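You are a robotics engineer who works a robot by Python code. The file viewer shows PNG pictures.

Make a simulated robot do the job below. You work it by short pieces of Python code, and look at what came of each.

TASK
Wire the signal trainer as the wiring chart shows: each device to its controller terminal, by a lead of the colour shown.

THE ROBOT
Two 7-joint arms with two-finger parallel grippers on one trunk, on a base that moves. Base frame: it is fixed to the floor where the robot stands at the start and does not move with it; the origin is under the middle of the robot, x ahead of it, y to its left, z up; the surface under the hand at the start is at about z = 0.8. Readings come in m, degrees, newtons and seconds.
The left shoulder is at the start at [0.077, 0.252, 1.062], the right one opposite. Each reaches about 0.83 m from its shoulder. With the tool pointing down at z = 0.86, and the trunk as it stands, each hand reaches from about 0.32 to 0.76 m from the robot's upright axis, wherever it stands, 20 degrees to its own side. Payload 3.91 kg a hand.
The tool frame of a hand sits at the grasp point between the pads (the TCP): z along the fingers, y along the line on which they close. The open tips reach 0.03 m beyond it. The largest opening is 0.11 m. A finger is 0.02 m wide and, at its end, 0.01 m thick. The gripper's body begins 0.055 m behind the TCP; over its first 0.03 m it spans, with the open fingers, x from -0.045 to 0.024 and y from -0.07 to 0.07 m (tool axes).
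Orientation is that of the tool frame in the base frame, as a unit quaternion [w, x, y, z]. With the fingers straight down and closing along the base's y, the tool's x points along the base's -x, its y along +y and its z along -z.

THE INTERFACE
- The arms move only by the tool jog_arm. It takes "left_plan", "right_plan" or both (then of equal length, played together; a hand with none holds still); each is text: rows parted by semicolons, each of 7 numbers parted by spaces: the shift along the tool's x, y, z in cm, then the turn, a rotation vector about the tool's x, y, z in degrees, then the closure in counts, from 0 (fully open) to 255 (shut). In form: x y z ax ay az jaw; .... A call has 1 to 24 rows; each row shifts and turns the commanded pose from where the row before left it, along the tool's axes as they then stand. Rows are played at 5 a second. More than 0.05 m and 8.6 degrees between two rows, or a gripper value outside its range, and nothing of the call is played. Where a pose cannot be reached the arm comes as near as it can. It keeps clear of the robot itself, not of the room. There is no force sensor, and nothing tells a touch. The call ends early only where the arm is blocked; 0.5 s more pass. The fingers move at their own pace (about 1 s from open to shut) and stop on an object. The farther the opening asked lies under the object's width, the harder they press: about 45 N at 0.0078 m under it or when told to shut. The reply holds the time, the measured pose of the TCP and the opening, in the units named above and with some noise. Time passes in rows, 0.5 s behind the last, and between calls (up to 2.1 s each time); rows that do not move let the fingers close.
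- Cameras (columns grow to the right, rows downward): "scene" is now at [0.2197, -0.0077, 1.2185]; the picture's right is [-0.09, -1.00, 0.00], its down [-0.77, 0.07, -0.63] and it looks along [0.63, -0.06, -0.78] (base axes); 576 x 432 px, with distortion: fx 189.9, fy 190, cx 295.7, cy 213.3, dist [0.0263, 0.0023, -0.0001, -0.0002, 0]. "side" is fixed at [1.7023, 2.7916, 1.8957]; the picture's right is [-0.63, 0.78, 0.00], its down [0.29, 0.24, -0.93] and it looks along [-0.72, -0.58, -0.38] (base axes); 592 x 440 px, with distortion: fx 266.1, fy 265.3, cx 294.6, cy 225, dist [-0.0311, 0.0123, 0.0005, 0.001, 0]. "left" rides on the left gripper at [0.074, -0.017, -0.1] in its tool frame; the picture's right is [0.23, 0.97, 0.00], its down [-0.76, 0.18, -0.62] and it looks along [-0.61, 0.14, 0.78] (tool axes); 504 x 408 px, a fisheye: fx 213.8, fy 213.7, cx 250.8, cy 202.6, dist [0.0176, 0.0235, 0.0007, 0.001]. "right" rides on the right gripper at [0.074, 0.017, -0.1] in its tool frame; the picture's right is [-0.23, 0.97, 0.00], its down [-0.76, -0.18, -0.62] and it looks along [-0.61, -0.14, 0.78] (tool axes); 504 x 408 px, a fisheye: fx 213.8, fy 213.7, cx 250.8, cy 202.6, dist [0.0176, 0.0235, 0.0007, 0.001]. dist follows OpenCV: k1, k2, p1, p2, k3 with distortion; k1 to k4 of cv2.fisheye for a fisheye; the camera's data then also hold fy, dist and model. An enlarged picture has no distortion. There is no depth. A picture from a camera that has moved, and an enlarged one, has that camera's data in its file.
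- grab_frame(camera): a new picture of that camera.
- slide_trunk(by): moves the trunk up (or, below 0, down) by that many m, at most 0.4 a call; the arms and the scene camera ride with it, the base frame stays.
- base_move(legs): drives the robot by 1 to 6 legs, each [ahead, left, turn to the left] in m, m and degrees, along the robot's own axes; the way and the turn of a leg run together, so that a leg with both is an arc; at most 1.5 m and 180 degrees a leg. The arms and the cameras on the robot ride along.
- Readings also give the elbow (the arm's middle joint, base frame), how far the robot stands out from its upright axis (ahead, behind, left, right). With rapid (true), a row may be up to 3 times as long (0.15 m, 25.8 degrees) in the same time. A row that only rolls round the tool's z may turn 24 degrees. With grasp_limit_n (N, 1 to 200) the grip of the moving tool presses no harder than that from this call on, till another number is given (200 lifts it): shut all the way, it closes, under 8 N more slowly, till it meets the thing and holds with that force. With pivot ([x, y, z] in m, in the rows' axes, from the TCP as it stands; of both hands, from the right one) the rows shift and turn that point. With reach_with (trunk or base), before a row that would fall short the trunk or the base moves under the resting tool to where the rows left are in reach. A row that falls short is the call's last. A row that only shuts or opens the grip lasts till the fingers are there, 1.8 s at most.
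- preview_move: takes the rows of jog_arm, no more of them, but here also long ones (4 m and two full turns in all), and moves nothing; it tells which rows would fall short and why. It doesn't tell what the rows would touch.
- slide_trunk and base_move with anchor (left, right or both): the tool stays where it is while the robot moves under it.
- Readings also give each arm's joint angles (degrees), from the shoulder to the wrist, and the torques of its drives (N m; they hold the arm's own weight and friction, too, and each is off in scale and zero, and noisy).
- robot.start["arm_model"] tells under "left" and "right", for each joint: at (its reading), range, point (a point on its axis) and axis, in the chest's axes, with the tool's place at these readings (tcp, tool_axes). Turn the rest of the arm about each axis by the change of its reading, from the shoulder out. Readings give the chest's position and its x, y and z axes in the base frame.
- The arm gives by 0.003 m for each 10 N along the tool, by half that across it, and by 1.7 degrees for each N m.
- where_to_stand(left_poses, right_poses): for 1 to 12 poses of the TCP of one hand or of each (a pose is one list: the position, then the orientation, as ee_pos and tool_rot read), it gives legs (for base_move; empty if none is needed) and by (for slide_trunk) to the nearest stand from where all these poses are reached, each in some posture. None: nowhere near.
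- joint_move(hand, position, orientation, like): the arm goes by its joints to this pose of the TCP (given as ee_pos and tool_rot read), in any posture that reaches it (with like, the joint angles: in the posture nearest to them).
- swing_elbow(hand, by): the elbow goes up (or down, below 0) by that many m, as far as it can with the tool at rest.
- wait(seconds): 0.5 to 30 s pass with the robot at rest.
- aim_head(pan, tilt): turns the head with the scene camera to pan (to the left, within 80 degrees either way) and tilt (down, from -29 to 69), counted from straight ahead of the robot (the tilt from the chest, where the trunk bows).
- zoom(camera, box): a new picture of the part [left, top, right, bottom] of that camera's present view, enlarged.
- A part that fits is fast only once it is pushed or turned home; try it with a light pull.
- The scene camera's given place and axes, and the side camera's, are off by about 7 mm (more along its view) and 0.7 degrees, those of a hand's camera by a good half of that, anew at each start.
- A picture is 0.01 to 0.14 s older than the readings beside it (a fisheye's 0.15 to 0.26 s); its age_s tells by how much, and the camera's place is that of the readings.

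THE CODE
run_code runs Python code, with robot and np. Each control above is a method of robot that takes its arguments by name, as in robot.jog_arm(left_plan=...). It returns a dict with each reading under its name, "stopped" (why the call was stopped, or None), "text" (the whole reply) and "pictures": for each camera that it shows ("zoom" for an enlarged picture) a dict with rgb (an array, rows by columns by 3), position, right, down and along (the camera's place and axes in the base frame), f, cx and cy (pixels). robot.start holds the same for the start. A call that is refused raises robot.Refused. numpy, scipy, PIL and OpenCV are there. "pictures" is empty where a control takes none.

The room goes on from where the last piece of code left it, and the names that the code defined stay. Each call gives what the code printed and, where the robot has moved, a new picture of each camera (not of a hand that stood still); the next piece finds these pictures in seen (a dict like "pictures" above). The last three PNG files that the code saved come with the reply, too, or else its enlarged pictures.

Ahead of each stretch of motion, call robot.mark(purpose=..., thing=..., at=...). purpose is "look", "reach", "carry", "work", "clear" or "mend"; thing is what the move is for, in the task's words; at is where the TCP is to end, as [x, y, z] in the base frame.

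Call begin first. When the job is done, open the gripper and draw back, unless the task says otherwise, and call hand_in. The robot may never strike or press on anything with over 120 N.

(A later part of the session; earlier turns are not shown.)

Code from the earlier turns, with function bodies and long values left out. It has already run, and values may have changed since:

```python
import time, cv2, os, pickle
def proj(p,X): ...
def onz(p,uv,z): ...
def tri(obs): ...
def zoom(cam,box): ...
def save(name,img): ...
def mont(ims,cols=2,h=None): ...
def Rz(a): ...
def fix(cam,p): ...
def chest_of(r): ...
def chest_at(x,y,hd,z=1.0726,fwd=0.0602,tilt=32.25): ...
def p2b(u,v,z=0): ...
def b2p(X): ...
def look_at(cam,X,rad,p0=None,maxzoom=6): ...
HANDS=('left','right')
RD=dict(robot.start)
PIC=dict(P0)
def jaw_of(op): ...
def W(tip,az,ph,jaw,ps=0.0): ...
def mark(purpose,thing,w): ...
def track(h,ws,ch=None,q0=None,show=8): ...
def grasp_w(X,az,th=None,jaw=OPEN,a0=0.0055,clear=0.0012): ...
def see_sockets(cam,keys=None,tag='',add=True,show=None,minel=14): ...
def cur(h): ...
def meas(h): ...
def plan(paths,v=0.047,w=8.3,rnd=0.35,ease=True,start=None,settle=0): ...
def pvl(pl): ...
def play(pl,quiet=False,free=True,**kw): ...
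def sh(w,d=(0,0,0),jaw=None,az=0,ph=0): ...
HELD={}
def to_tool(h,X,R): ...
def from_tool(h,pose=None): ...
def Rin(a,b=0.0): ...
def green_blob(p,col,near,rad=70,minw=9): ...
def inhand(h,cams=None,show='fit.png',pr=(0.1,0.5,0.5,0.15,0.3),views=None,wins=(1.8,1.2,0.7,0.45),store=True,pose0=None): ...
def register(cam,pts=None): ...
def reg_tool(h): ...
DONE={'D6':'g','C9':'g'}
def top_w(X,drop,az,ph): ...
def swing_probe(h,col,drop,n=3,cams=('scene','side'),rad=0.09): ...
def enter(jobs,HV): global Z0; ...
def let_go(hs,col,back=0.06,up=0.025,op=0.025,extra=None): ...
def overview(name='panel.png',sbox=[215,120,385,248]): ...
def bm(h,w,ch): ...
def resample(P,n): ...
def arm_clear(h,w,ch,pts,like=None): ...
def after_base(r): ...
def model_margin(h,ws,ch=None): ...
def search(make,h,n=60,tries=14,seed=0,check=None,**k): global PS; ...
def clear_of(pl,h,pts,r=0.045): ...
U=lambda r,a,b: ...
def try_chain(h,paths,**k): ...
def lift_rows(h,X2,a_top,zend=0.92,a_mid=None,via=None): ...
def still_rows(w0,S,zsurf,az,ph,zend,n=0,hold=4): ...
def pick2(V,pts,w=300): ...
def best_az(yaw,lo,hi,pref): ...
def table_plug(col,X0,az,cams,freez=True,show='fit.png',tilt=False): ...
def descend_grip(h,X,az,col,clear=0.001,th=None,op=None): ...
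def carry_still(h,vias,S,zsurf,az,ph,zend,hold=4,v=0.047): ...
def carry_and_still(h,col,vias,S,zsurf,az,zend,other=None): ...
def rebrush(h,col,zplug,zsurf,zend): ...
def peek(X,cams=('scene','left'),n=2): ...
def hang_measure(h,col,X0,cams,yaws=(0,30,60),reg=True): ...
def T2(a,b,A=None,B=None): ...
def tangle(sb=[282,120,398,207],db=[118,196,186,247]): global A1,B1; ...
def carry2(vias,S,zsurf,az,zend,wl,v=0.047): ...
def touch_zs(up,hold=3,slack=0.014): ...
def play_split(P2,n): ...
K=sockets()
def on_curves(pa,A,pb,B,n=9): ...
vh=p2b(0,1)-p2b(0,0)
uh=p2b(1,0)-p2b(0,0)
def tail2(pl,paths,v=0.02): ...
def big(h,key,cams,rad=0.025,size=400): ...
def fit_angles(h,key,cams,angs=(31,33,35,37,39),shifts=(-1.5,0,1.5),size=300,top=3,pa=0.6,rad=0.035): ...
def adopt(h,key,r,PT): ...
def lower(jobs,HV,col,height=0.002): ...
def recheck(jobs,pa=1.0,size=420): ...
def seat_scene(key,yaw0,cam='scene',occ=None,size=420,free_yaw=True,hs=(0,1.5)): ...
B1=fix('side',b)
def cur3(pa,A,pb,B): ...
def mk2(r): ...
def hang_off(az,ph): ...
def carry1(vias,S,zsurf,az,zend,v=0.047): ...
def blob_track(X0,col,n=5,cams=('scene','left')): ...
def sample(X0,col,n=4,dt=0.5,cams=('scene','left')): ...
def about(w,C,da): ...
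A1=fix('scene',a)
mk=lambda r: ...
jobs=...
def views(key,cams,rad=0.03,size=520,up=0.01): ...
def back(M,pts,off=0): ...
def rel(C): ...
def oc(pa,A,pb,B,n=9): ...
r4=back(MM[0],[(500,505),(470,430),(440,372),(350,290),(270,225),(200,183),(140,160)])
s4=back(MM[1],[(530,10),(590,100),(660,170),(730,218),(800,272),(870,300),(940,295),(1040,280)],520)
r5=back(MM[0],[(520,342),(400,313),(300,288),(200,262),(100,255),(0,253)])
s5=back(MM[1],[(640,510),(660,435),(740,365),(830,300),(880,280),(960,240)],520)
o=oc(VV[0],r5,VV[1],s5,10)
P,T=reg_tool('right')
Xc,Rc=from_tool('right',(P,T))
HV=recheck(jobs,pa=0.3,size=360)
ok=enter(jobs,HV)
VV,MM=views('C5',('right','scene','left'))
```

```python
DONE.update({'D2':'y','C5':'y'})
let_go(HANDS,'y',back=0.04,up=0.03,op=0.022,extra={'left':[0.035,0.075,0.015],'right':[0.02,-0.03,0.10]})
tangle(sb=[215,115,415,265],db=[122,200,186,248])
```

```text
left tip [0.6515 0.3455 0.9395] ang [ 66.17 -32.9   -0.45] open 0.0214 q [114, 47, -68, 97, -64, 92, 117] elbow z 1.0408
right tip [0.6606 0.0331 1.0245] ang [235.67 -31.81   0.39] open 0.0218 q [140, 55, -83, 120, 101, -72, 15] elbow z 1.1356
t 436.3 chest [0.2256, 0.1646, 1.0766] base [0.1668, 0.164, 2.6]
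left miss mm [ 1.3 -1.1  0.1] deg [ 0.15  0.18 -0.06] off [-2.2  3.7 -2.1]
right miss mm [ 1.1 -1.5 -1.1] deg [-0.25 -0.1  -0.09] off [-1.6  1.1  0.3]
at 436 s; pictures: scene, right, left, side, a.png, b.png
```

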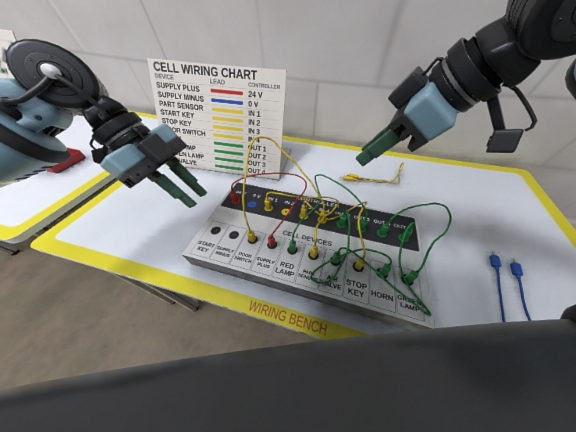

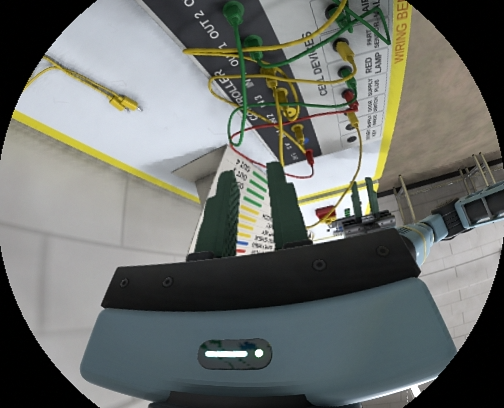

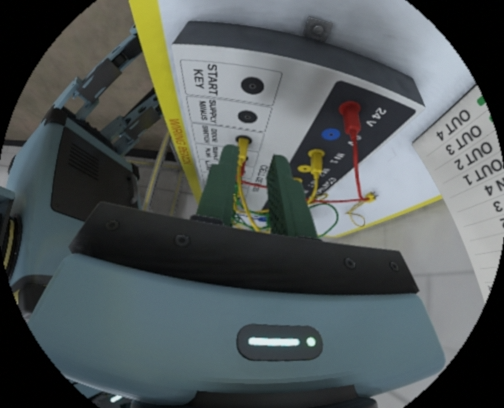

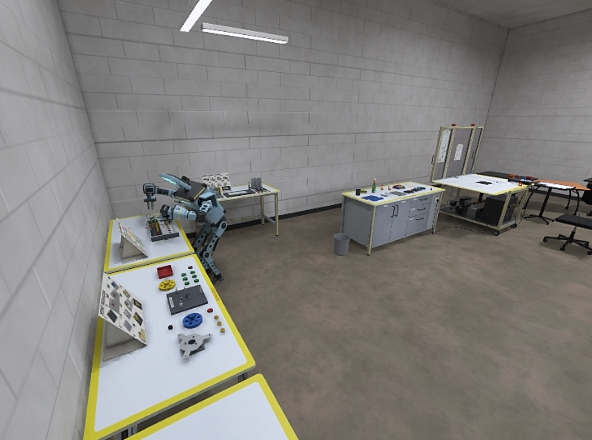

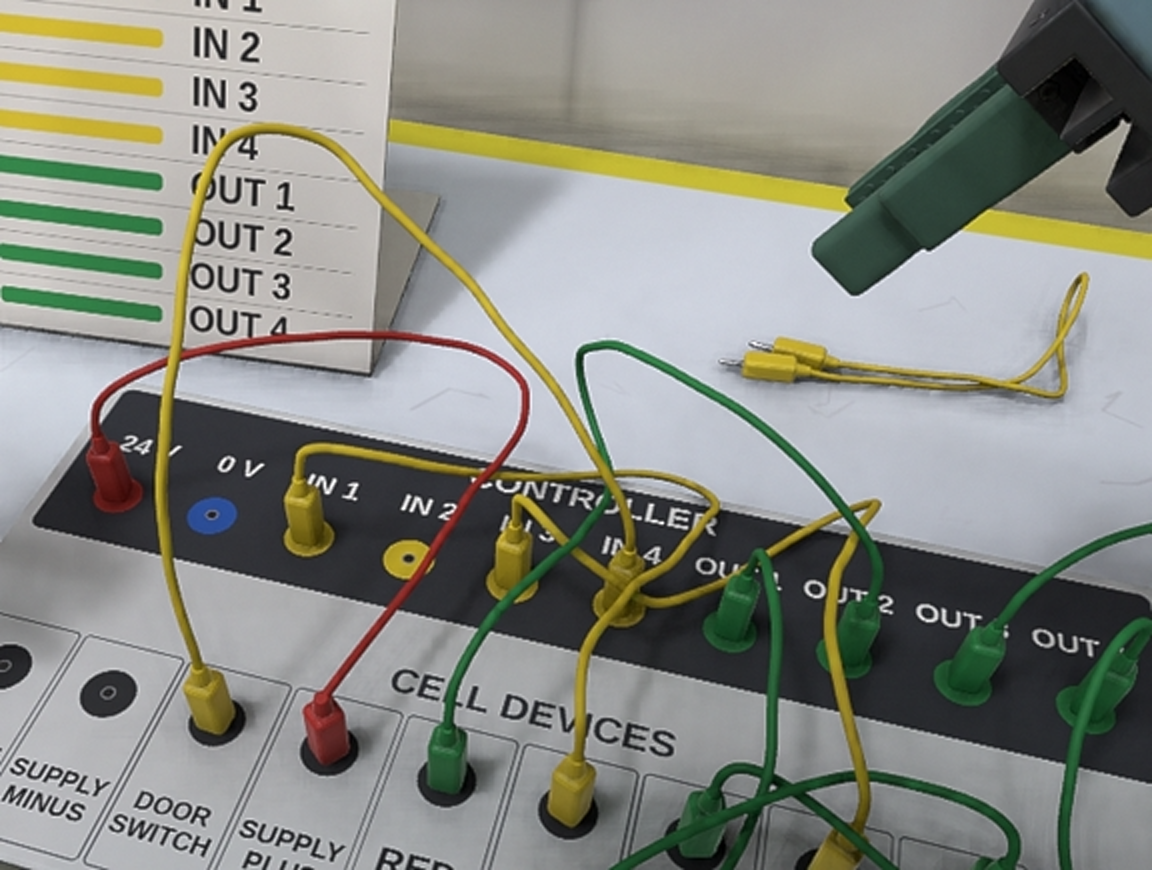

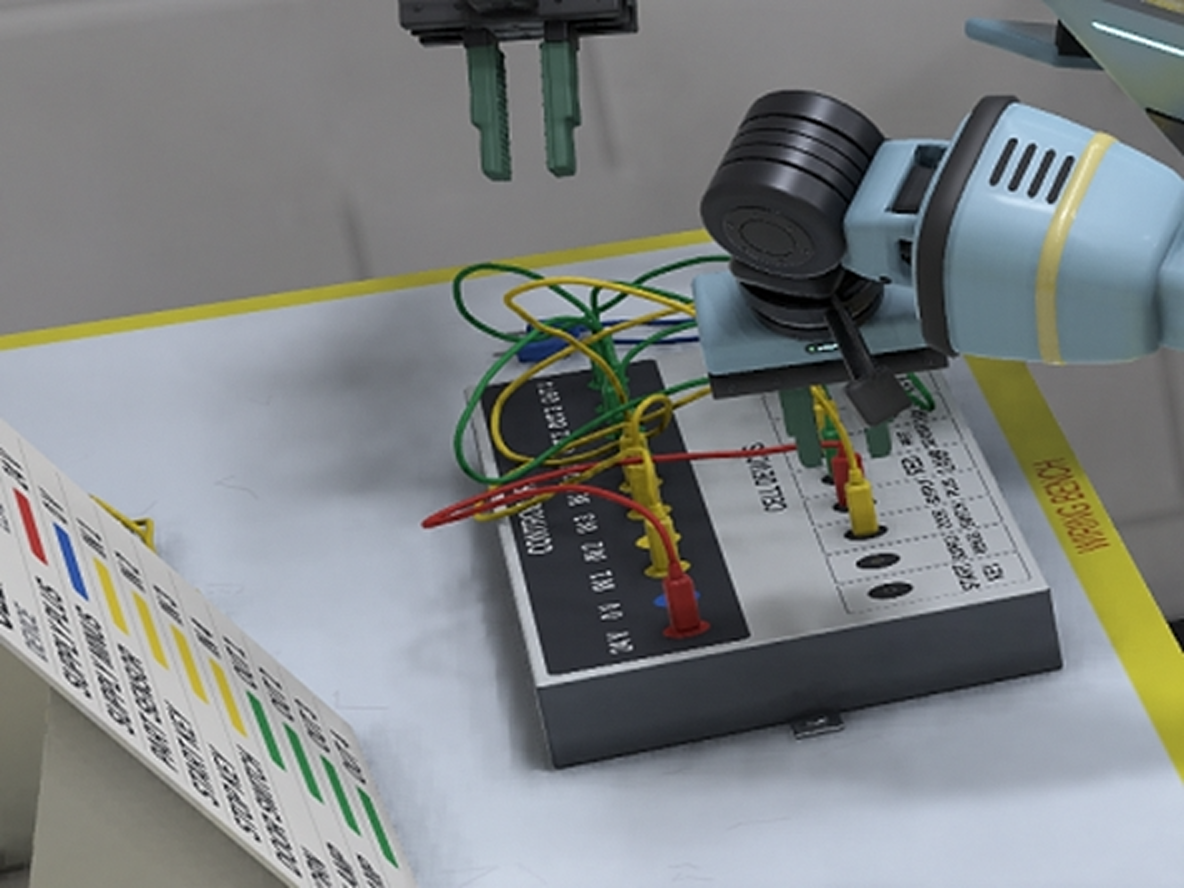

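```python
z=zoom('right',[225,95,385,255]); R1=fix('right',z); save('b.png',cv2.resize(z['rgb'],None,fx=2,fy=2,interpolation=cv2.INTER_CUBIC))
print('apex',T2((265,128),(510,295)))
print(on_curves(A1,np.array([(198,665),(165,540),(170,390),(190,230),(225,142),(275,128),(340,150)])/2,B1,np.array([(695,303),(620,283),(560,280),(510,295)])/2,5).round(3))
print(on_curves(A1,np.array([(275,128),(340,150),(420,235),(510,335),(590,440),(630,545)])/2,B1,np.array([(508,300),(540,328),(590,350),(625,390)])/2,6).round(3))
for c in('scene','right'): register(c,see_sockets(c,keys=['C1','C3','D0','D1','D3','D4','D5'],add=False))
PL={}
for n,uv in[('near',(768,366)),('far',(800,352))]:
    PL[n]=table_plug('y',onz(A1,np.array(uv)/2,0.8085)[0],92,('scene','right'),tilt=True,show=n+'.png')
print([b2p(v[0]) for v in PL.values()])
```

```text
apex (array([0.7498, 0.2172, 1.02  ]), [0.0013993537178142682, 0.0013993537178145356])
[[0.012 0.13  0.15  0.   ]
 [0.032 0.134 0.161 0.   ]
 [0.053 0.134 0.17  0.   ]
 [0.075 0.133 0.175 0.   ]
 [0.096 0.116 0.165 0.   ]]
[[ 0.098  0.128  0.167  0.   ]
 [ 0.088  0.069  0.135  0.   ]
 [ 0.077  0.039  0.114  0.   ]
 [ 0.065  0.013  0.096  0.   ]
 [ 0.056 -0.006  0.076  0.   ]
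 [ 0.048 -0.018  0.057  0.   ]]
scene sees 7 sockets, mean offset mm [ 0.32 -0.02] spread [0.04 0.07]
scene registered: shift [-0.24  0.14 -0.06] turn [-0.    0.01 -0.02]
right sees 5 sockets, mean offset mm [ 0.29 -0.16] spread [0.06 0.09]
right registered: shift [-0.13  0.35 -0.01] turn [-0.02  0.    0.02]
plug y [ 0.8549 -0.0363  0.8075] az 77.6 tilt [-0.5 -0.7] score [0.87 0.95]
plug y [ 0.8644 -0.0557  0.8077] az 66.2 tilt [-0.4 -0.5] score [0.7  0.77]
[array([ 0.279 , -0.0726]), array([ 0.2944, -0.0877])]
at 436 s; pictures: b.png, near.png, far.png
```

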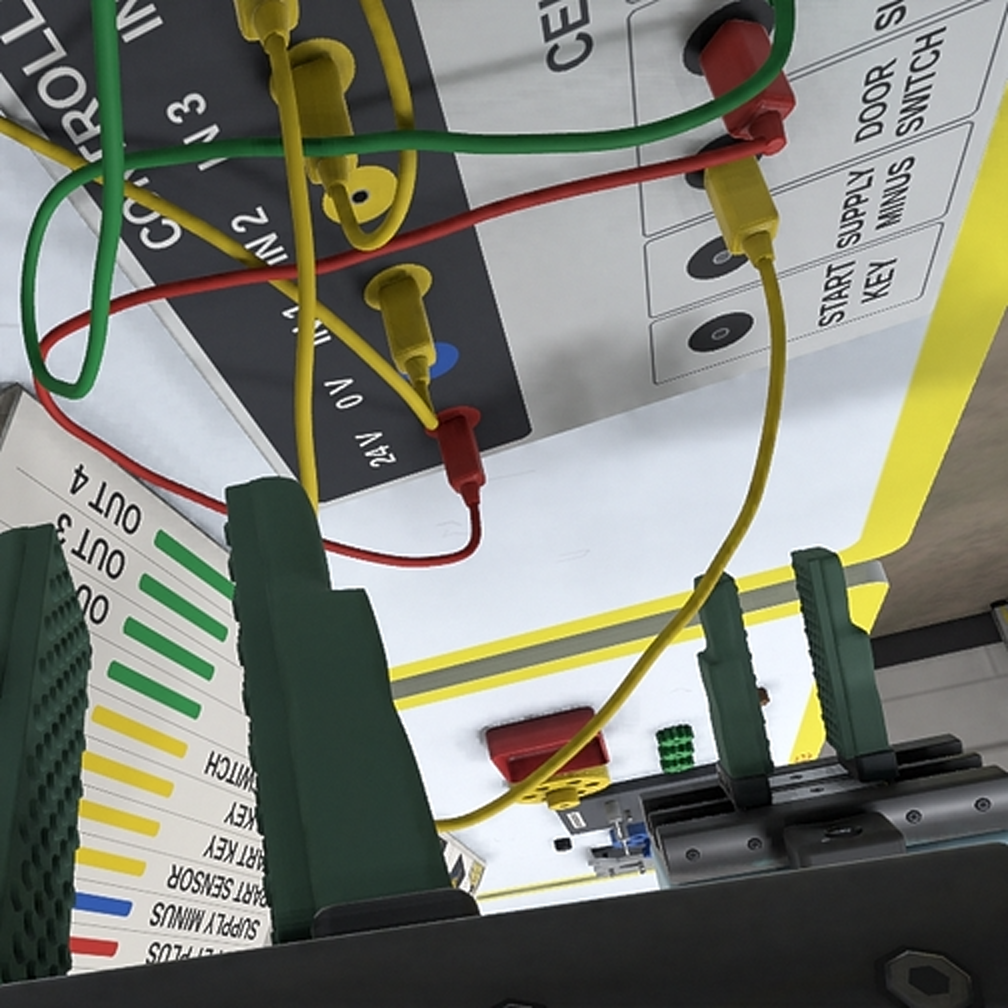

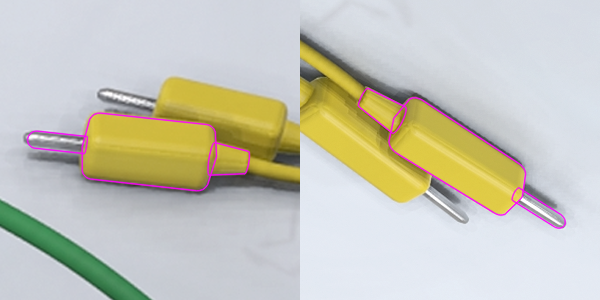

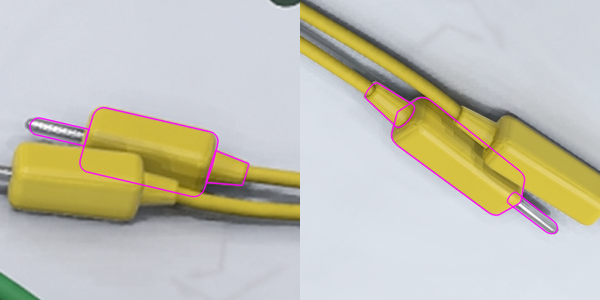

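```python
XA,azA=PL['near']; XA=np.r_[XA[:2],0.8075]
PB={}
for n,X0 in[('in',(0.546,-0.30,0.8075)),('out',(0.53,-0.335,0.8075))]: PB[n]=table_plug('b',X0,-25,('scene',),freez=False,show=n+'.png')
BACK=0.05; print(RD['text'][-900:])
def stand(u,v,hd):
    B=p2b(u,v); ch=chest_at(B[0],B[1],hd); o={}
    o['YA']=bm('right',grasp_w(XA,azA,th=57),ch)
    o['top']=[max(bm('right',top_w(np.r_[p2b(a,b)[:2],0.965],0.455,q,78),ch) for q in(45,60,75)) for a,b in((0.27,-0.08),(0.18,0.15),(0.08,0.24),(0,0.2))]
    o['blue']=[bm('right',grasp_w(x,a,th=57),ch) for x,a in PB.values()]
    o['L']=[bm('left',W(K[k]+[0,0,0.012],q,-33,0),ch) for k,q in(('D0',70),('D1',100),('D1',45),('C1',100))]
    o['R']=[bm('right',W(K[k]+[0,0,0.012],q,-33,0),ch) for k,q in(('C3',230),('C1',230),('C1',210),('D1',220))]
    return o
for u,v,hd in[(-0.436,-0.112,2.6),(-0.45,-0.04,2.6),(-0.45,0.0,2.6),(-0.45,0.04,2.6),(-0.45,0.0,-8),(-0.44,-0.04,8)]: print(u,v,hd,stand(u,v,hd))
```

```text
plug b [ 0.5461 -0.3019  0.8075] az -28.0 tilt [-0.  0.] score [0.85]
plug b [ 0.5259 -0.333   0.8075] az -29.8 tilt [-0. -0.] score [0.87]
 0.523, -0.234]
left_opening: 0.0214
left_joint angles: [113.6, 46.7, -68.2, 96.6, -64.2, 91.8, 116.9]
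left_joint torques: [15.46, 0.37, 12.07, 1.68, 0.38, -0.34, 0.15]
left_elbow: [0.4724, 0.6505, 1.0408]
right_ee_pos: [0.6501, 0.0202, 1.0506]
right_tool_rot: [0.244, -0.451, 0.85, 0.125]
right_opening: 0.0218
right_joint angles: [139.5, 55.0, -83.2, 120.3, 101.4, -72.1, 14.9]
right_joint torques: [13.55, -2.43, 7.12, -2.34, -0.22, 0.49, 0.04]
right_elbow: [0.465, -0.3339, 1.1356]
left joints allow a turn about the tool's z of: [290.0, -60.0]
right joints allow a turn about the tool's z of: [160.0, -180.0]
trunk travel left (down, up): [-0.325, 0.189]
robot x, y, heading: [0.1668, 0.164, 2.6]
stands out: [0.603, 0.311, 0.552, 0.574]
chest position: [0.2256, 0.1646, 1.0766]
chest axes: [[0.8471, 0.0324, -0.5304], [-0.0383, 0.9993, 0.0], [0.53, 0.0203, 0.8477]]
head pan, tilt: [-5.4, 50.8]
-0.436 -0.112 2.6 {'YA': 42, 'top': [22, 9, -98, 19], 'blue': [-5, -3], 'L': [41, 23, 38, 45], 'R': [28, 39, 34, 30]}
-0.45 -0.04 2.6 {'YA': 38, 'top': [19, 25, 20, 26], 'blue': [3, 5], 'L': [39, 22, 41, 46], 'R': [20, 33, 32, 19]}
-0.45 0.0 2.6 {'YA': 37, 'top': [18, 28, 24, 28], 'blue': [8, 11], 'L': [37, 22, 41, 45], 'R': [15, 27, 25, 12]}
-0.45 0.04 2.6 {'YA': 34, 'top': [16, 31, 28, 31], 'blue': [13, 17], 'L': [36, 22, 42, 43], 'R': [12, 22, 19, 5]}
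-0.45 0.0 -8 {'YA': 7, 'top': [-99, 12, 15, 22], 'blue': [10, 12], 'L': [26, 11, 36, 33], 'R': [26, 38, 36, 21]}
-0.44 -0.04 8 {'YA': 50, 'top': [26, 29, 25, 28], 'blue': [1, 4], 'L': [42, 26, 39, 46], 'R': [13, 26, 25, 13]}
at 436 s; pictures: in.png, out.png
```

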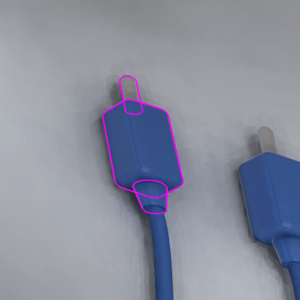

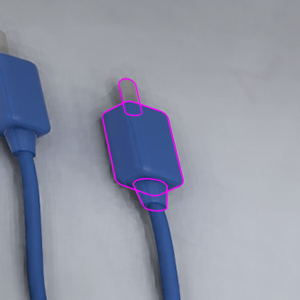

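```python
B=p2b(-0.45,0.02); x,y,hd=RD['robot x, y, heading']; dl=Rz(hd).T@np.array([B[0]-x,B[1]-y,0]); print(dl)
g=grasp_w(XA,azA,th=57); mark('reach','plug of the last yellow lead',g)
after_base(robot.base_move(legs=[[round(float(dl[0]),3),round(float(dl[1]),3),0]]))
for c in('scene',): register(c,see_sockets(c,keys=['C1','C3','D0','D1','D3','D4','D5'],add=False))
XA,azA=table_plug('y',XA,azA,('scene','right'),freez=False)
```

```text
[0.037  0.1275 0.    ]
left tip [0.6843 0.4763 0.9392] ang [ 66.22 -32.75  -0.46] open 0.0214 q [114, 47, -68, 97, -64, 92, 117] elbow z 1.0378
right tip [0.6926 0.1637 1.0253] ang [235.66 -31.75   0.4 ] open 0.0218 q [140, 55, -83, 120, 101, -72, 15] elbow z 1.1343
t 438.4 chest [0.2573, 0.2967, 1.0763] base [0.1992, 0.295, 2.2]
scene sees 7 sockets, mean offset mm [0.33 0.12] spread [0.04 0.1 ]
scene registered: shift [-0.3   0.   -0.43] turn [-0.01 -0.03 -0.02]
plug y [ 0.8553 -0.0359  0.8075] az 76.2 tilt [ 0. -0.] score [0.77 0.84]
at 438 s; pictures: scene, right, left, side, fit.png
```

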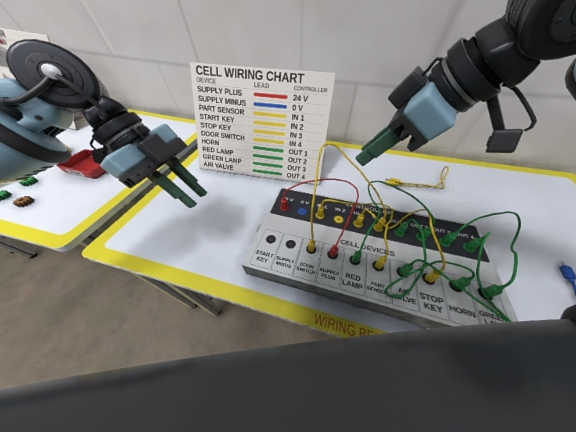

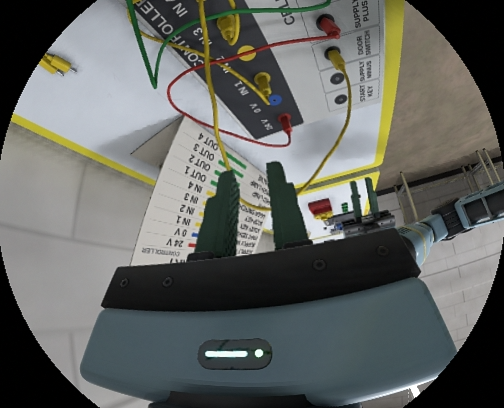

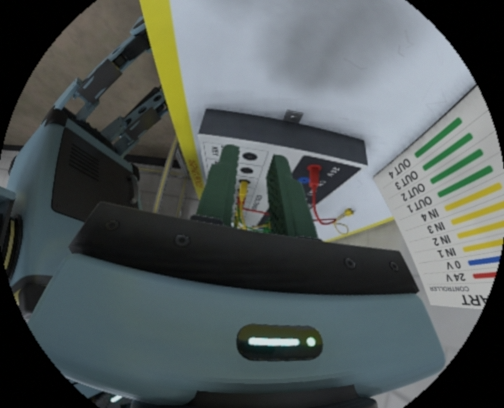

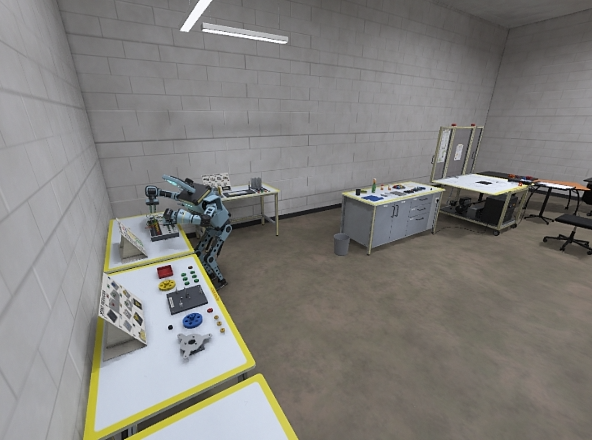

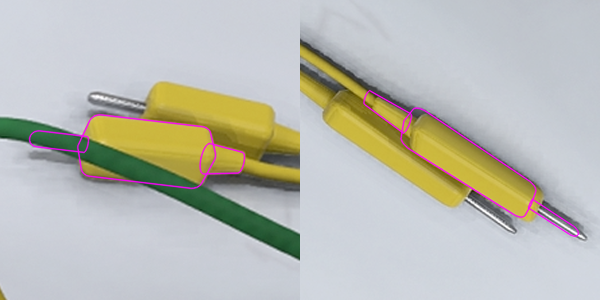

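```python
XA,azA=np.r_[PL['near'][0][:2],0.8075],77.5; th=56; jw=jaw_of(0.020); ch=chest_of(RD); TOPS=np.array([K[k]+[0,0,0.037] for k in DONE])
g=grasp_w(XA,azA,th=th,jaw=jw,a0=0.006,clear=0.0018); d=Rz(azA)@np.array([1,0,0.]); pre=sh(g,0.016*d+[0,0,0.035]); print(arm_clear('right',g,ch,TOPS))
mk=lambda r:{'right':[W([U(r,.70,.77),U(r,.0,.08),U(r,1.02,1.08)],U(r,165,195),U(r,-15,8),jw),W([U(r,.79,.85),U(r,-.06,.0),U(r,0.95,1.0)],U(r,100,122),U(r,25,42),jw),pre]}
pl=search(mk,'right',settle=2,n=60); track('right',pl['right'])
```

```text
[([0.51, -0.18, 0.98], 0.125), ([0.61, -0.0, 1.04], 0.137), ([0.61, -0.03, 1.07], 0.162)]
try 0 of 60 rows 25 margin 14
    [  0.7    0.03   1.02 184.58  -8.7    0.   209.  ]
    [  0.83  -0.     0.96 119.03  26.01   0.   209.  ]
    [  0.86  -0.01   0.85  77.5   56.     0.   209.  ]
    ([141, 55, -84, 120, 101, -74, 18], [0.5, -0.2, 1.14], 24, 4)
    ([145, 55, -86, 117, 100, -88, 36], [0.49, -0.2, 1.15], 25, 7)
    ([147, 54, -92, 108, 103, -97, 50], [0.49, -0.2, 1.16], 17, 6)
    ([145, 49, -96, 91, 107, -102, 61], [0.52, -0.18, 1.16], 13, 7)
    ([145, 41, -107, 69, 119, -100, 67], [0.54, -0.14, 1.16], 15, 9)
    ([139, 36, -111, 48, 131, -99, 73], [0.57, -0.12, 1.14], 15, 8)
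    ([128, 40, -104, 43, 139, -92, 83], [0.56, -0.14, 1.09], 22, 8)
    ([115, 51, -93, 53, 146, -73, 90], [0.52, -0.18, 1.04], 17, 12)
    ([113, 52, -93, 55, 149, -69, 90], [0.52, -0.19, 1.03], 15, 0)
    ([113, 52, -93, 55, 149, -69, 90], [0.52, -0.19, 1.03], 15, 0)
at 438 s; pictures: scene, side
```

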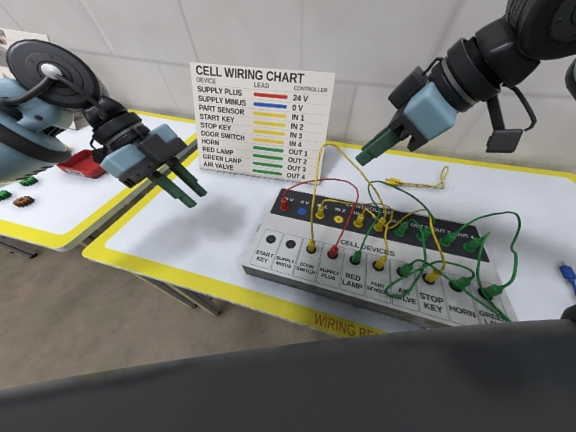

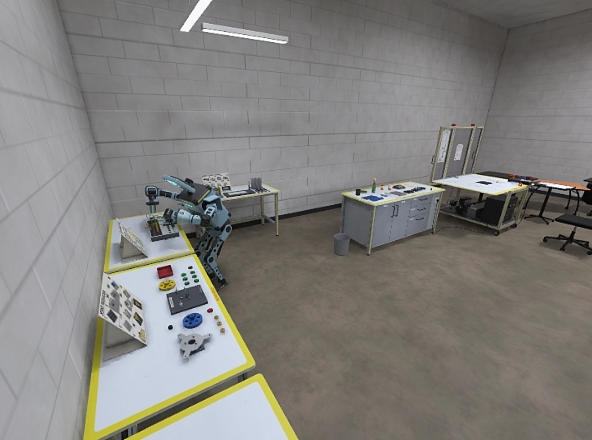

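```python
mark('reach','plug of the last yellow lead',g); play(pl); print(RD['right_elbow'])
X1,az1=table_plug('y',XA,azA,('right',),freez=False)
overview(sbox=[330,120,570,300])
```

```text
right tip [ 0.859  -0.0154  0.8455] ang [77.64 56.05 -0.  ] open 0.02 q [109, 52, -85, 56, 143, -70, 92] elbow z 1.0166
t 443.9 chest [0.258, 0.2957, 1.0772] base [0.1993, 0.2952, 2.2]
right miss mm [-0.6 -0.6 -0.7] deg [ 0.14  0.05 -0.  ] off [-1.9  0.9  0.3]
[0.5158, -0.1939, 1.0166]
plug y [ 0.8564 -0.0359  0.8075] az 77.1 tilt [-0. -0.] score [0.89]
at 444 s; pictures: scene, right, side, fit.png, panel.png
```

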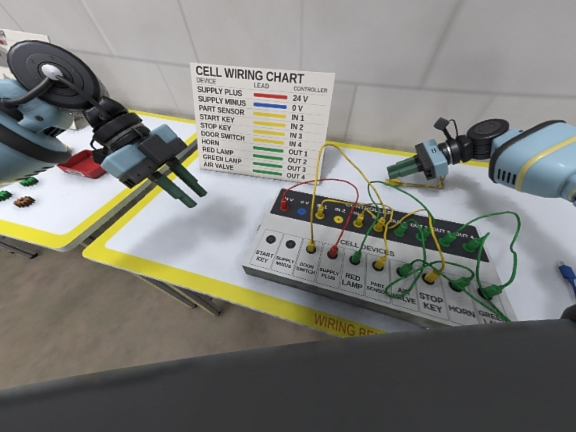

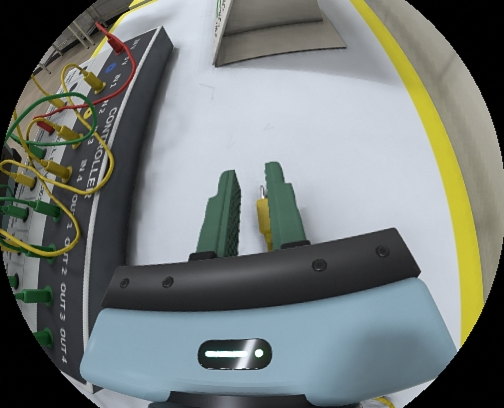

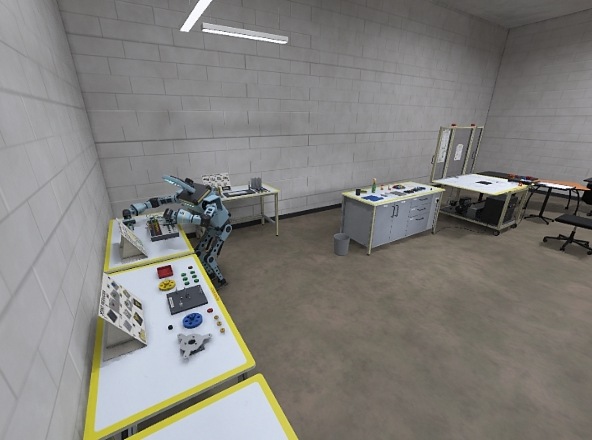

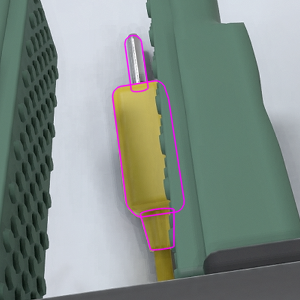

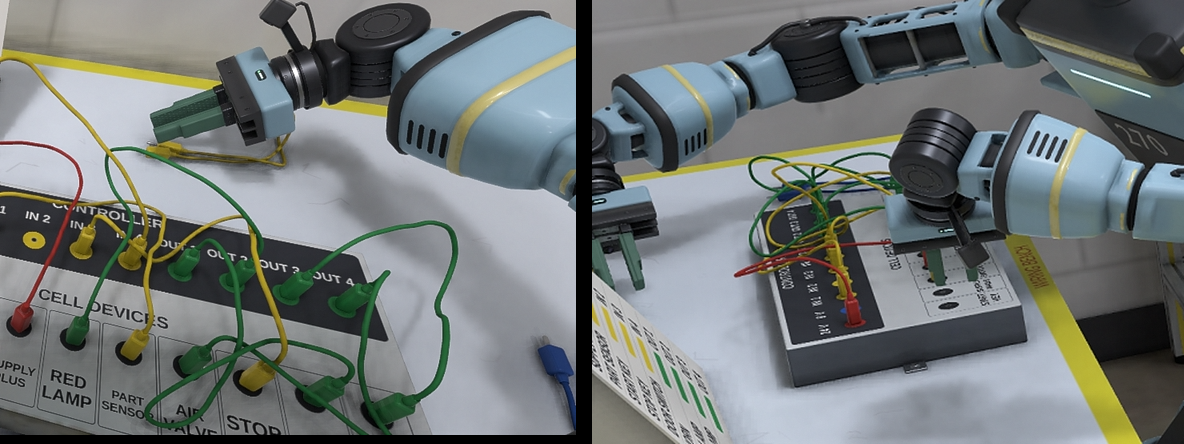

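```python
X,az=X1,az1; g=grasp_w(X,az,th=th,jaw=jw,a0=0.0055,clear=0.0022); d=Rz(az)@np.array([1,0,0.])
rows=np.array([sh(g,0.0205*d+[0,0,z]) for z in (0.028,0.017,0.007)]+[sh(g,0.018*d+[0,0,0.0015])]+[sh(g,s*d+[0,0,0.0003]) for s in (0.0125,0.007,0.002,0,0,0)])
mark('reach','plug of the last yellow lead',g); play({'right':rows})
X1,az1=table_plug('y',X,az,('right',),freez=False); xt=to_tool('right',X1,Rz(az1))[0]; print(((X1-X)*1e3).round(1), xt*1e3)
save('b.png',mont([look_at('right',X,0.045,PIC['right'])['rgb'],look_at('scene',X,0.06,PIC['scene'])['rgb']]))
```

```text
right tip [ 0.8579 -0.0304  0.8127] ang [77.06 56.08 -0.06] open 0.02 q [105, 51, -83, 51, 144, -72, 88] elbow z 1.0043
t 446.0 chest [0.258, 0.2958, 1.0772] base [0.1993, 0.2953, 2.2]
right miss mm [0.3 0.1 0.8] deg [-0.    0.08 -0.06] off [-2.2  0.8 -0.5]
plug y [ 0.8557 -0.0359  0.8075] az 76.4 tilt [-0. -0.] score [0.94]
[-0.8 -0.1  0. ] [-7.5889 -0.9875 28.5062]
at 446 s; pictures: scene, right, side, fit.png, b.png
```

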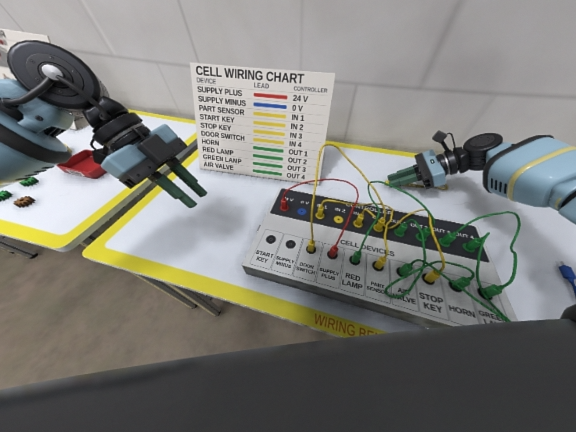

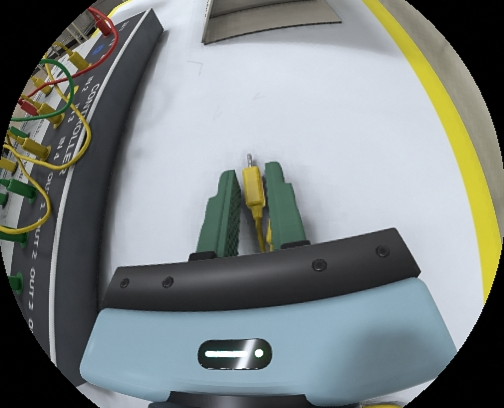

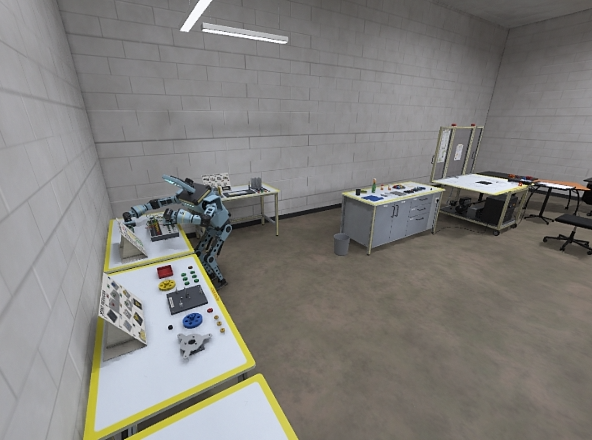

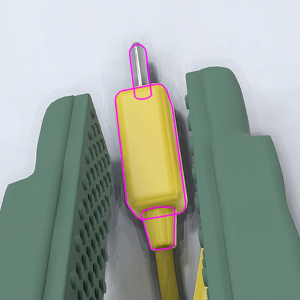

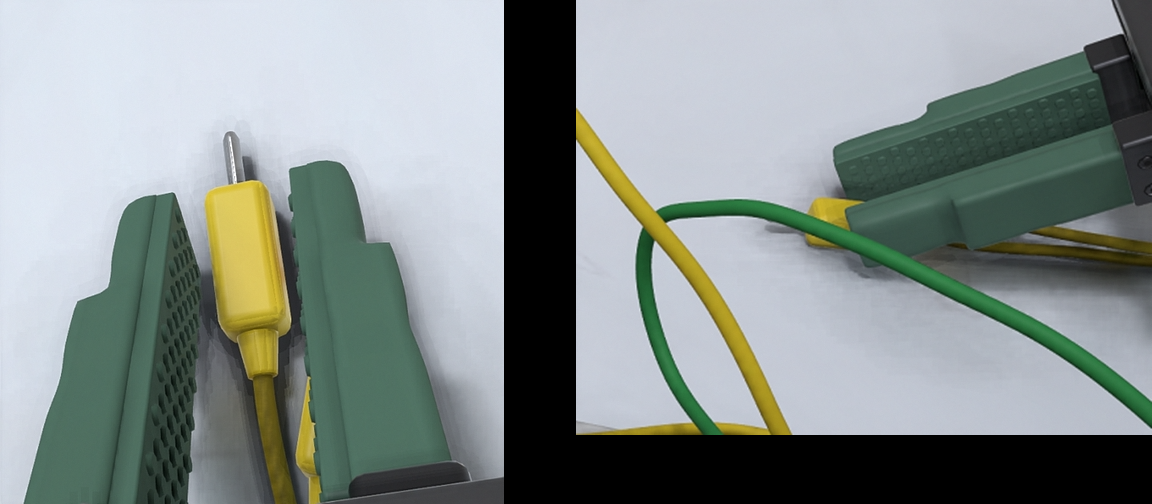

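```python
X,az=X1,az1; w=sh(cur('right'),[0,0,-0.001],jaw=255); r=play({'right':np.array([w,w,w])},quiet=True,free=False); print(r['right_opening'])
x,R=to_tool('right',X,Rz(az)); x[1]=0; HELD['right']=(x,Rin(np.degrees(np.arctan2(R[0,0],R[2,0])))); ims,_,_=inhand('right',cams=('right',))
DROP=0.455; BACK=0.05; g=cur('right'); Hh=p2b(-0.008,0.2); Hh[2]=0.8508
for at in (45,52,60):
    rows=lift_rows('right',(0.86,-0.075),at,zend=0.93,via=W([0.875,-0.035,1.03],(77+at)/2,68,255)); rows[:,6]=255
    B=plan({'right':[top_w(np.r_[p2b(0.195,0.12)[:2],0.96],DROP,55,78),top_w(np.r_[p2b(0.12,0.24)[:2],0.97],DROP,68,78),top_w([Hh[0],Hh[1],0.87],DROP,85,78),top_w([Hh[0],Hh[1],0.935],DROP,85,78)]},start={'right':rows[-1]})['right']
    print(at,len(rows),pvl({'right':rows})[:120],model_margin('right',rows),'|',pvl({'right':np.vstack([rows[::3],B])})[:120])
```

```text
0.0117
in hand right [-7.49 -0.15 28.37] angle 33.7 change [ 0.09  0.01 -0.15 -0.13 -1.16] [[70, 12, 41]] err 0.15
45 22 every row is in reach 12.201750417974381 | every row is in reach
52 22 right hand would fall short: row 22 (row 22: the arm is stretched; short by 0.008 m and 0.0 degrees; the last pose is in -99 | right hand would fall short: row 8 (row 8: the arm is stretched; short by 0.006 m and 0.0 degrees; another posture of th
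60 22 right hand would fall short: row 21, 22 (row 21: the arm is stretched; short by 0.016 m and 0.0 degrees; the last pose i -99 | right hand would fall short: row 8, 9 (row 8: the arm is stretched; short by 0.043 m and 0.0 degrees; another posture of
at 447 s; pictures: scene, right, side, fit.png
```

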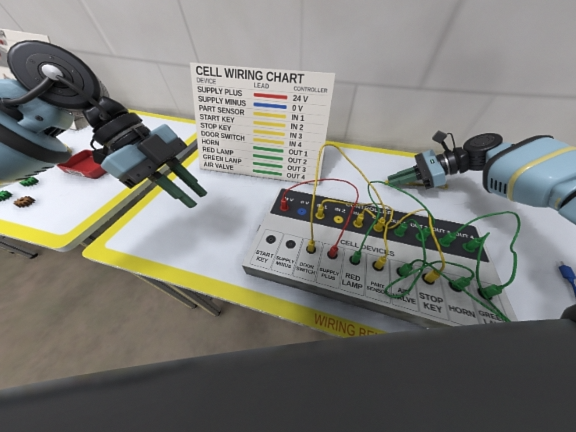

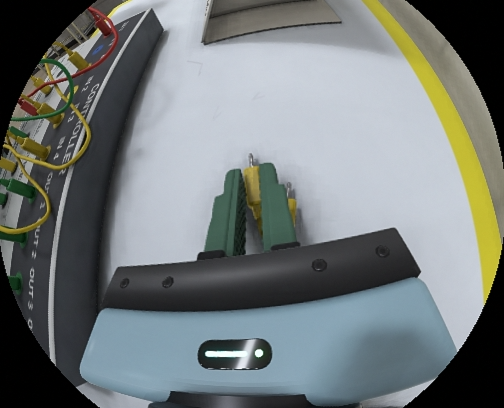

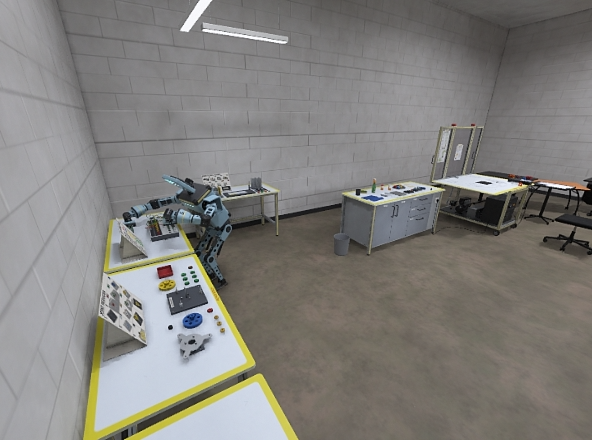

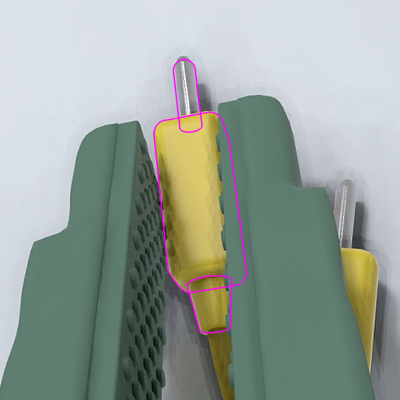

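```python
rows=lift_rows('right',(0.855,-0.068),47,zend=0.90,via=W([0.875,-0.03,1.03],62,68,255)); rows[:,6]=255; t=pvl({'right':rows}); print(t)
if 'every row' in t:
    mark('carry','last yellow lead',rows[-1]); play({'right':rows})
    tangle(sb=[330,20,570,200],db=[100,165,190,240]); Xs=swing_probe('right','y',0.455,n=3)
```

```text
every row is in reach
right tip [ 0.8881 -0.0322  1.3537] ang [46.86 77.78 -0.08] open 0.0117 q [152, 46, -74, 47, 127, -68, 145] elbow z 1.2019
t 451.5 chest [0.2577, 0.2962, 1.0804] base [0.1993, 0.2952, 2.2]
right miss mm [-1.  -0.8 -1.3] deg [-0.14 -0.22 -0.08] off [-1.1  1.6  0.7]
hangs at [ 0.8262 -0.0552  0.9475] expected [ 0.8539 -0.0687  0.8987] drop 0.406 scatter mm [17.4 17.4 17.4 15.6 17.7 15.6]
at 457 s; pictures: scene, right, side, a.png, b.png, sw.png
```

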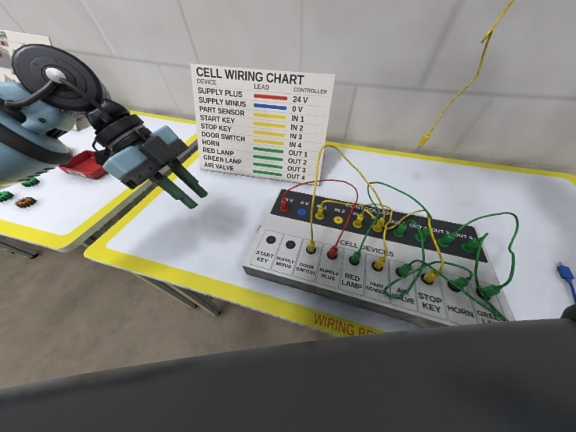

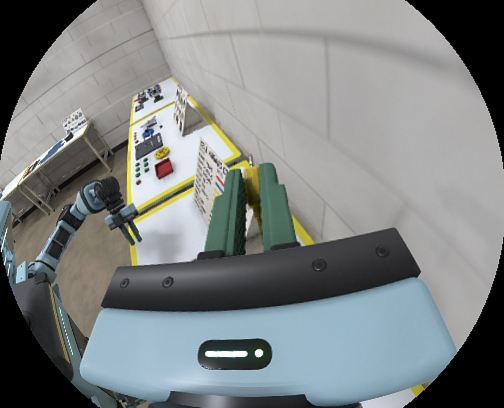

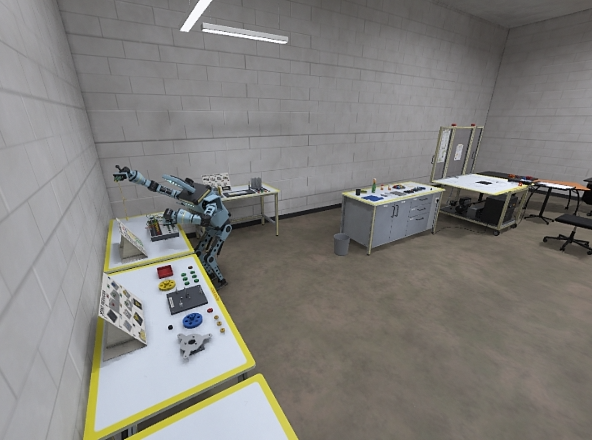

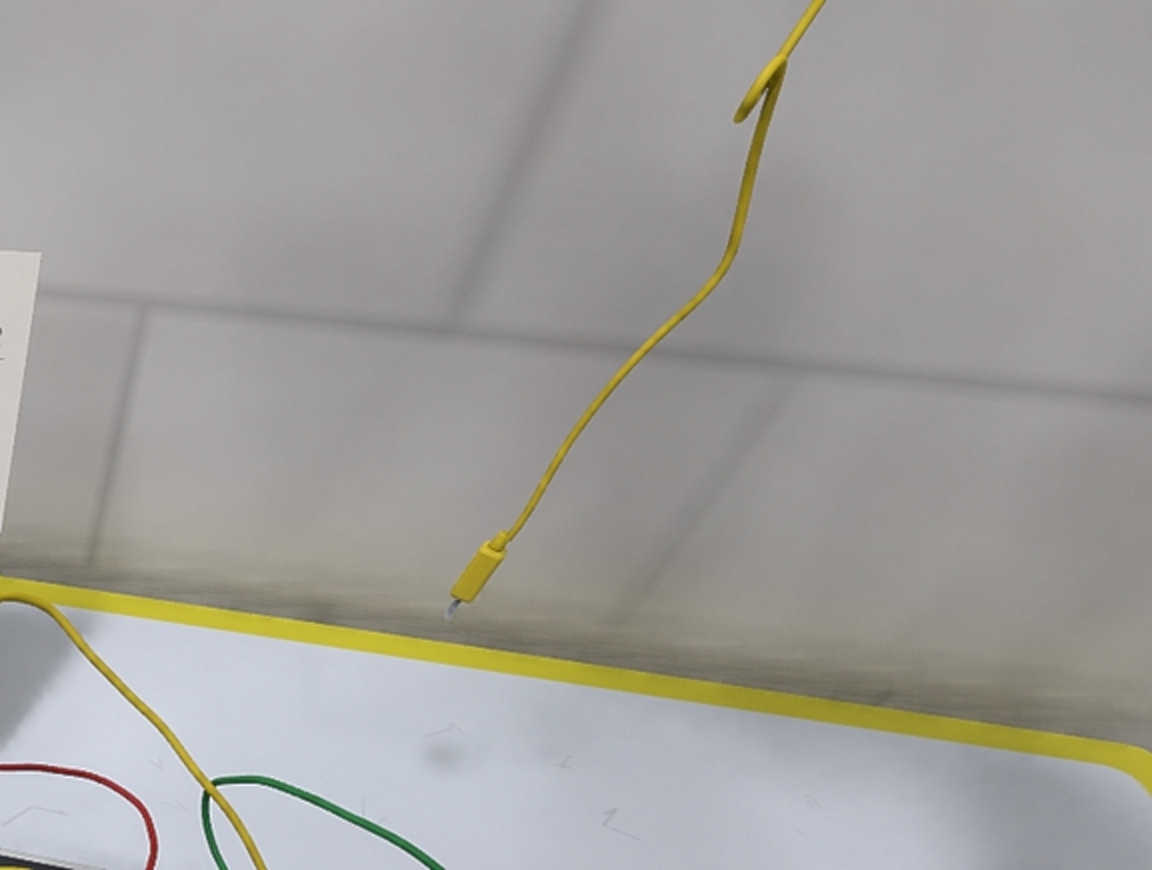

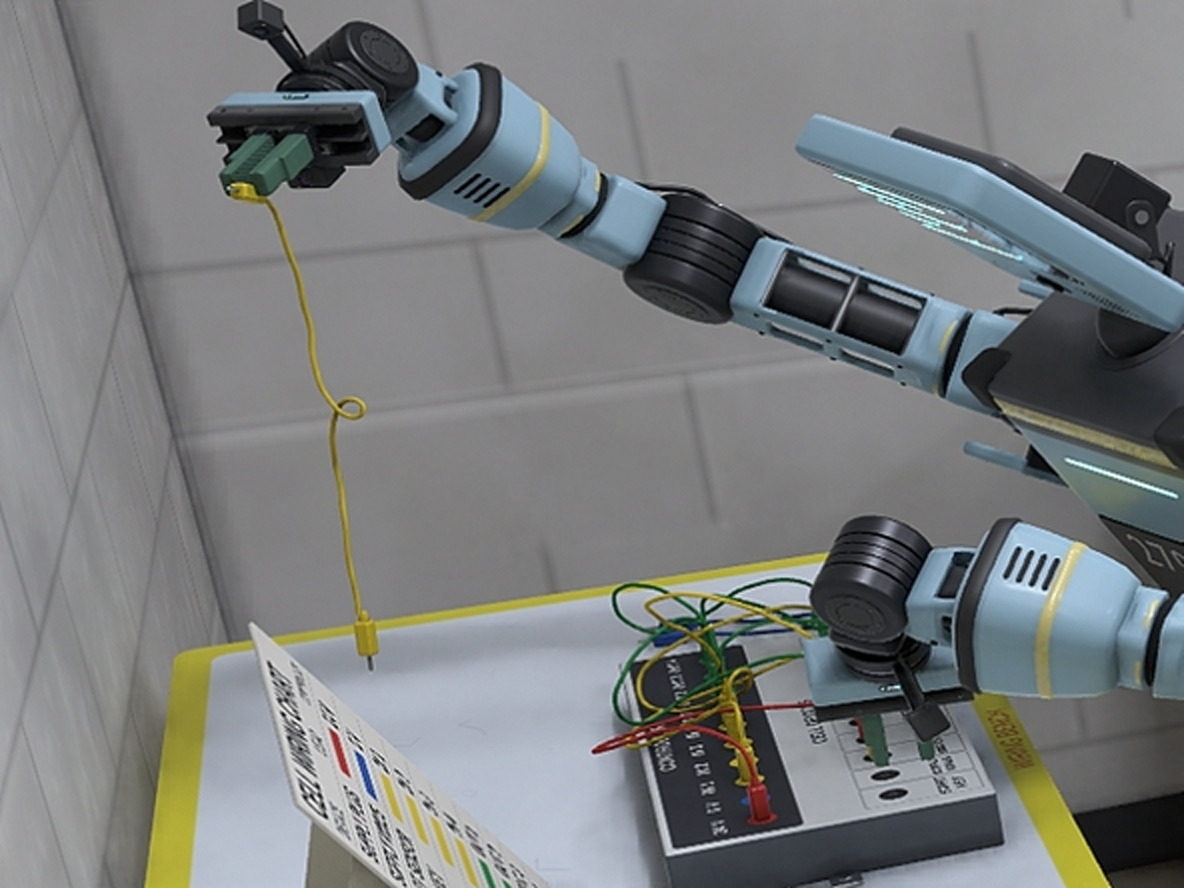

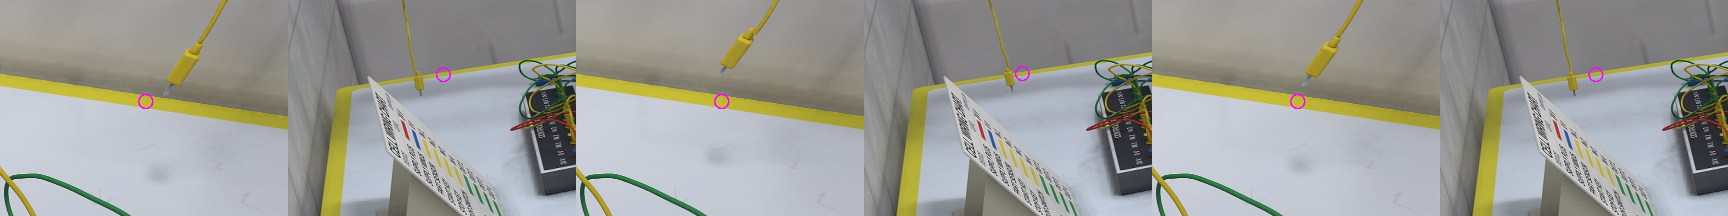

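```python
Xp,e=T2((478,570),(366,637)); print(Xp,e,meas('right')[2]-Xp[2]); Xk,e=T2((760,90),(348,408)); print(Xk,e)
out=[]; ims=[]; ps=robot.grab_frame(camera='side')['pictures']['side']
for i in range(4):
    V=[look_at('scene',Xp,0.06,PIC['scene']),look_at('side',Xp,0.09,ps)]; ob=[]
    for p in V:
        k=1e3*np.linalg.norm(Xp-p['position'])/p['f']; ob.append((p,green_blob(p,'y',proj(p,Xp)[0],rad=45/k,minw=max(5,int(9.5/k)))))
    if all(o[1] is not None for o in ob): out.append(tri(ob)[0]); print(tri(ob))
save('sw.png',mont([look_at('scene',Xk,0.05,PIC['scene'])['rgb'],look_at('side',Xk,0.06,ps)['rgb']]))
```

```text
[ 0.8687 -0.0801  0.9531] [0.00035948550502202533, 0.00035948550502181304] 0.40059601772696696
[ 0.8443 -0.0652  1.1554] [0.0017977282036216074, 0.0017977282036209438]
at 457 s; pictures: sw.png
```

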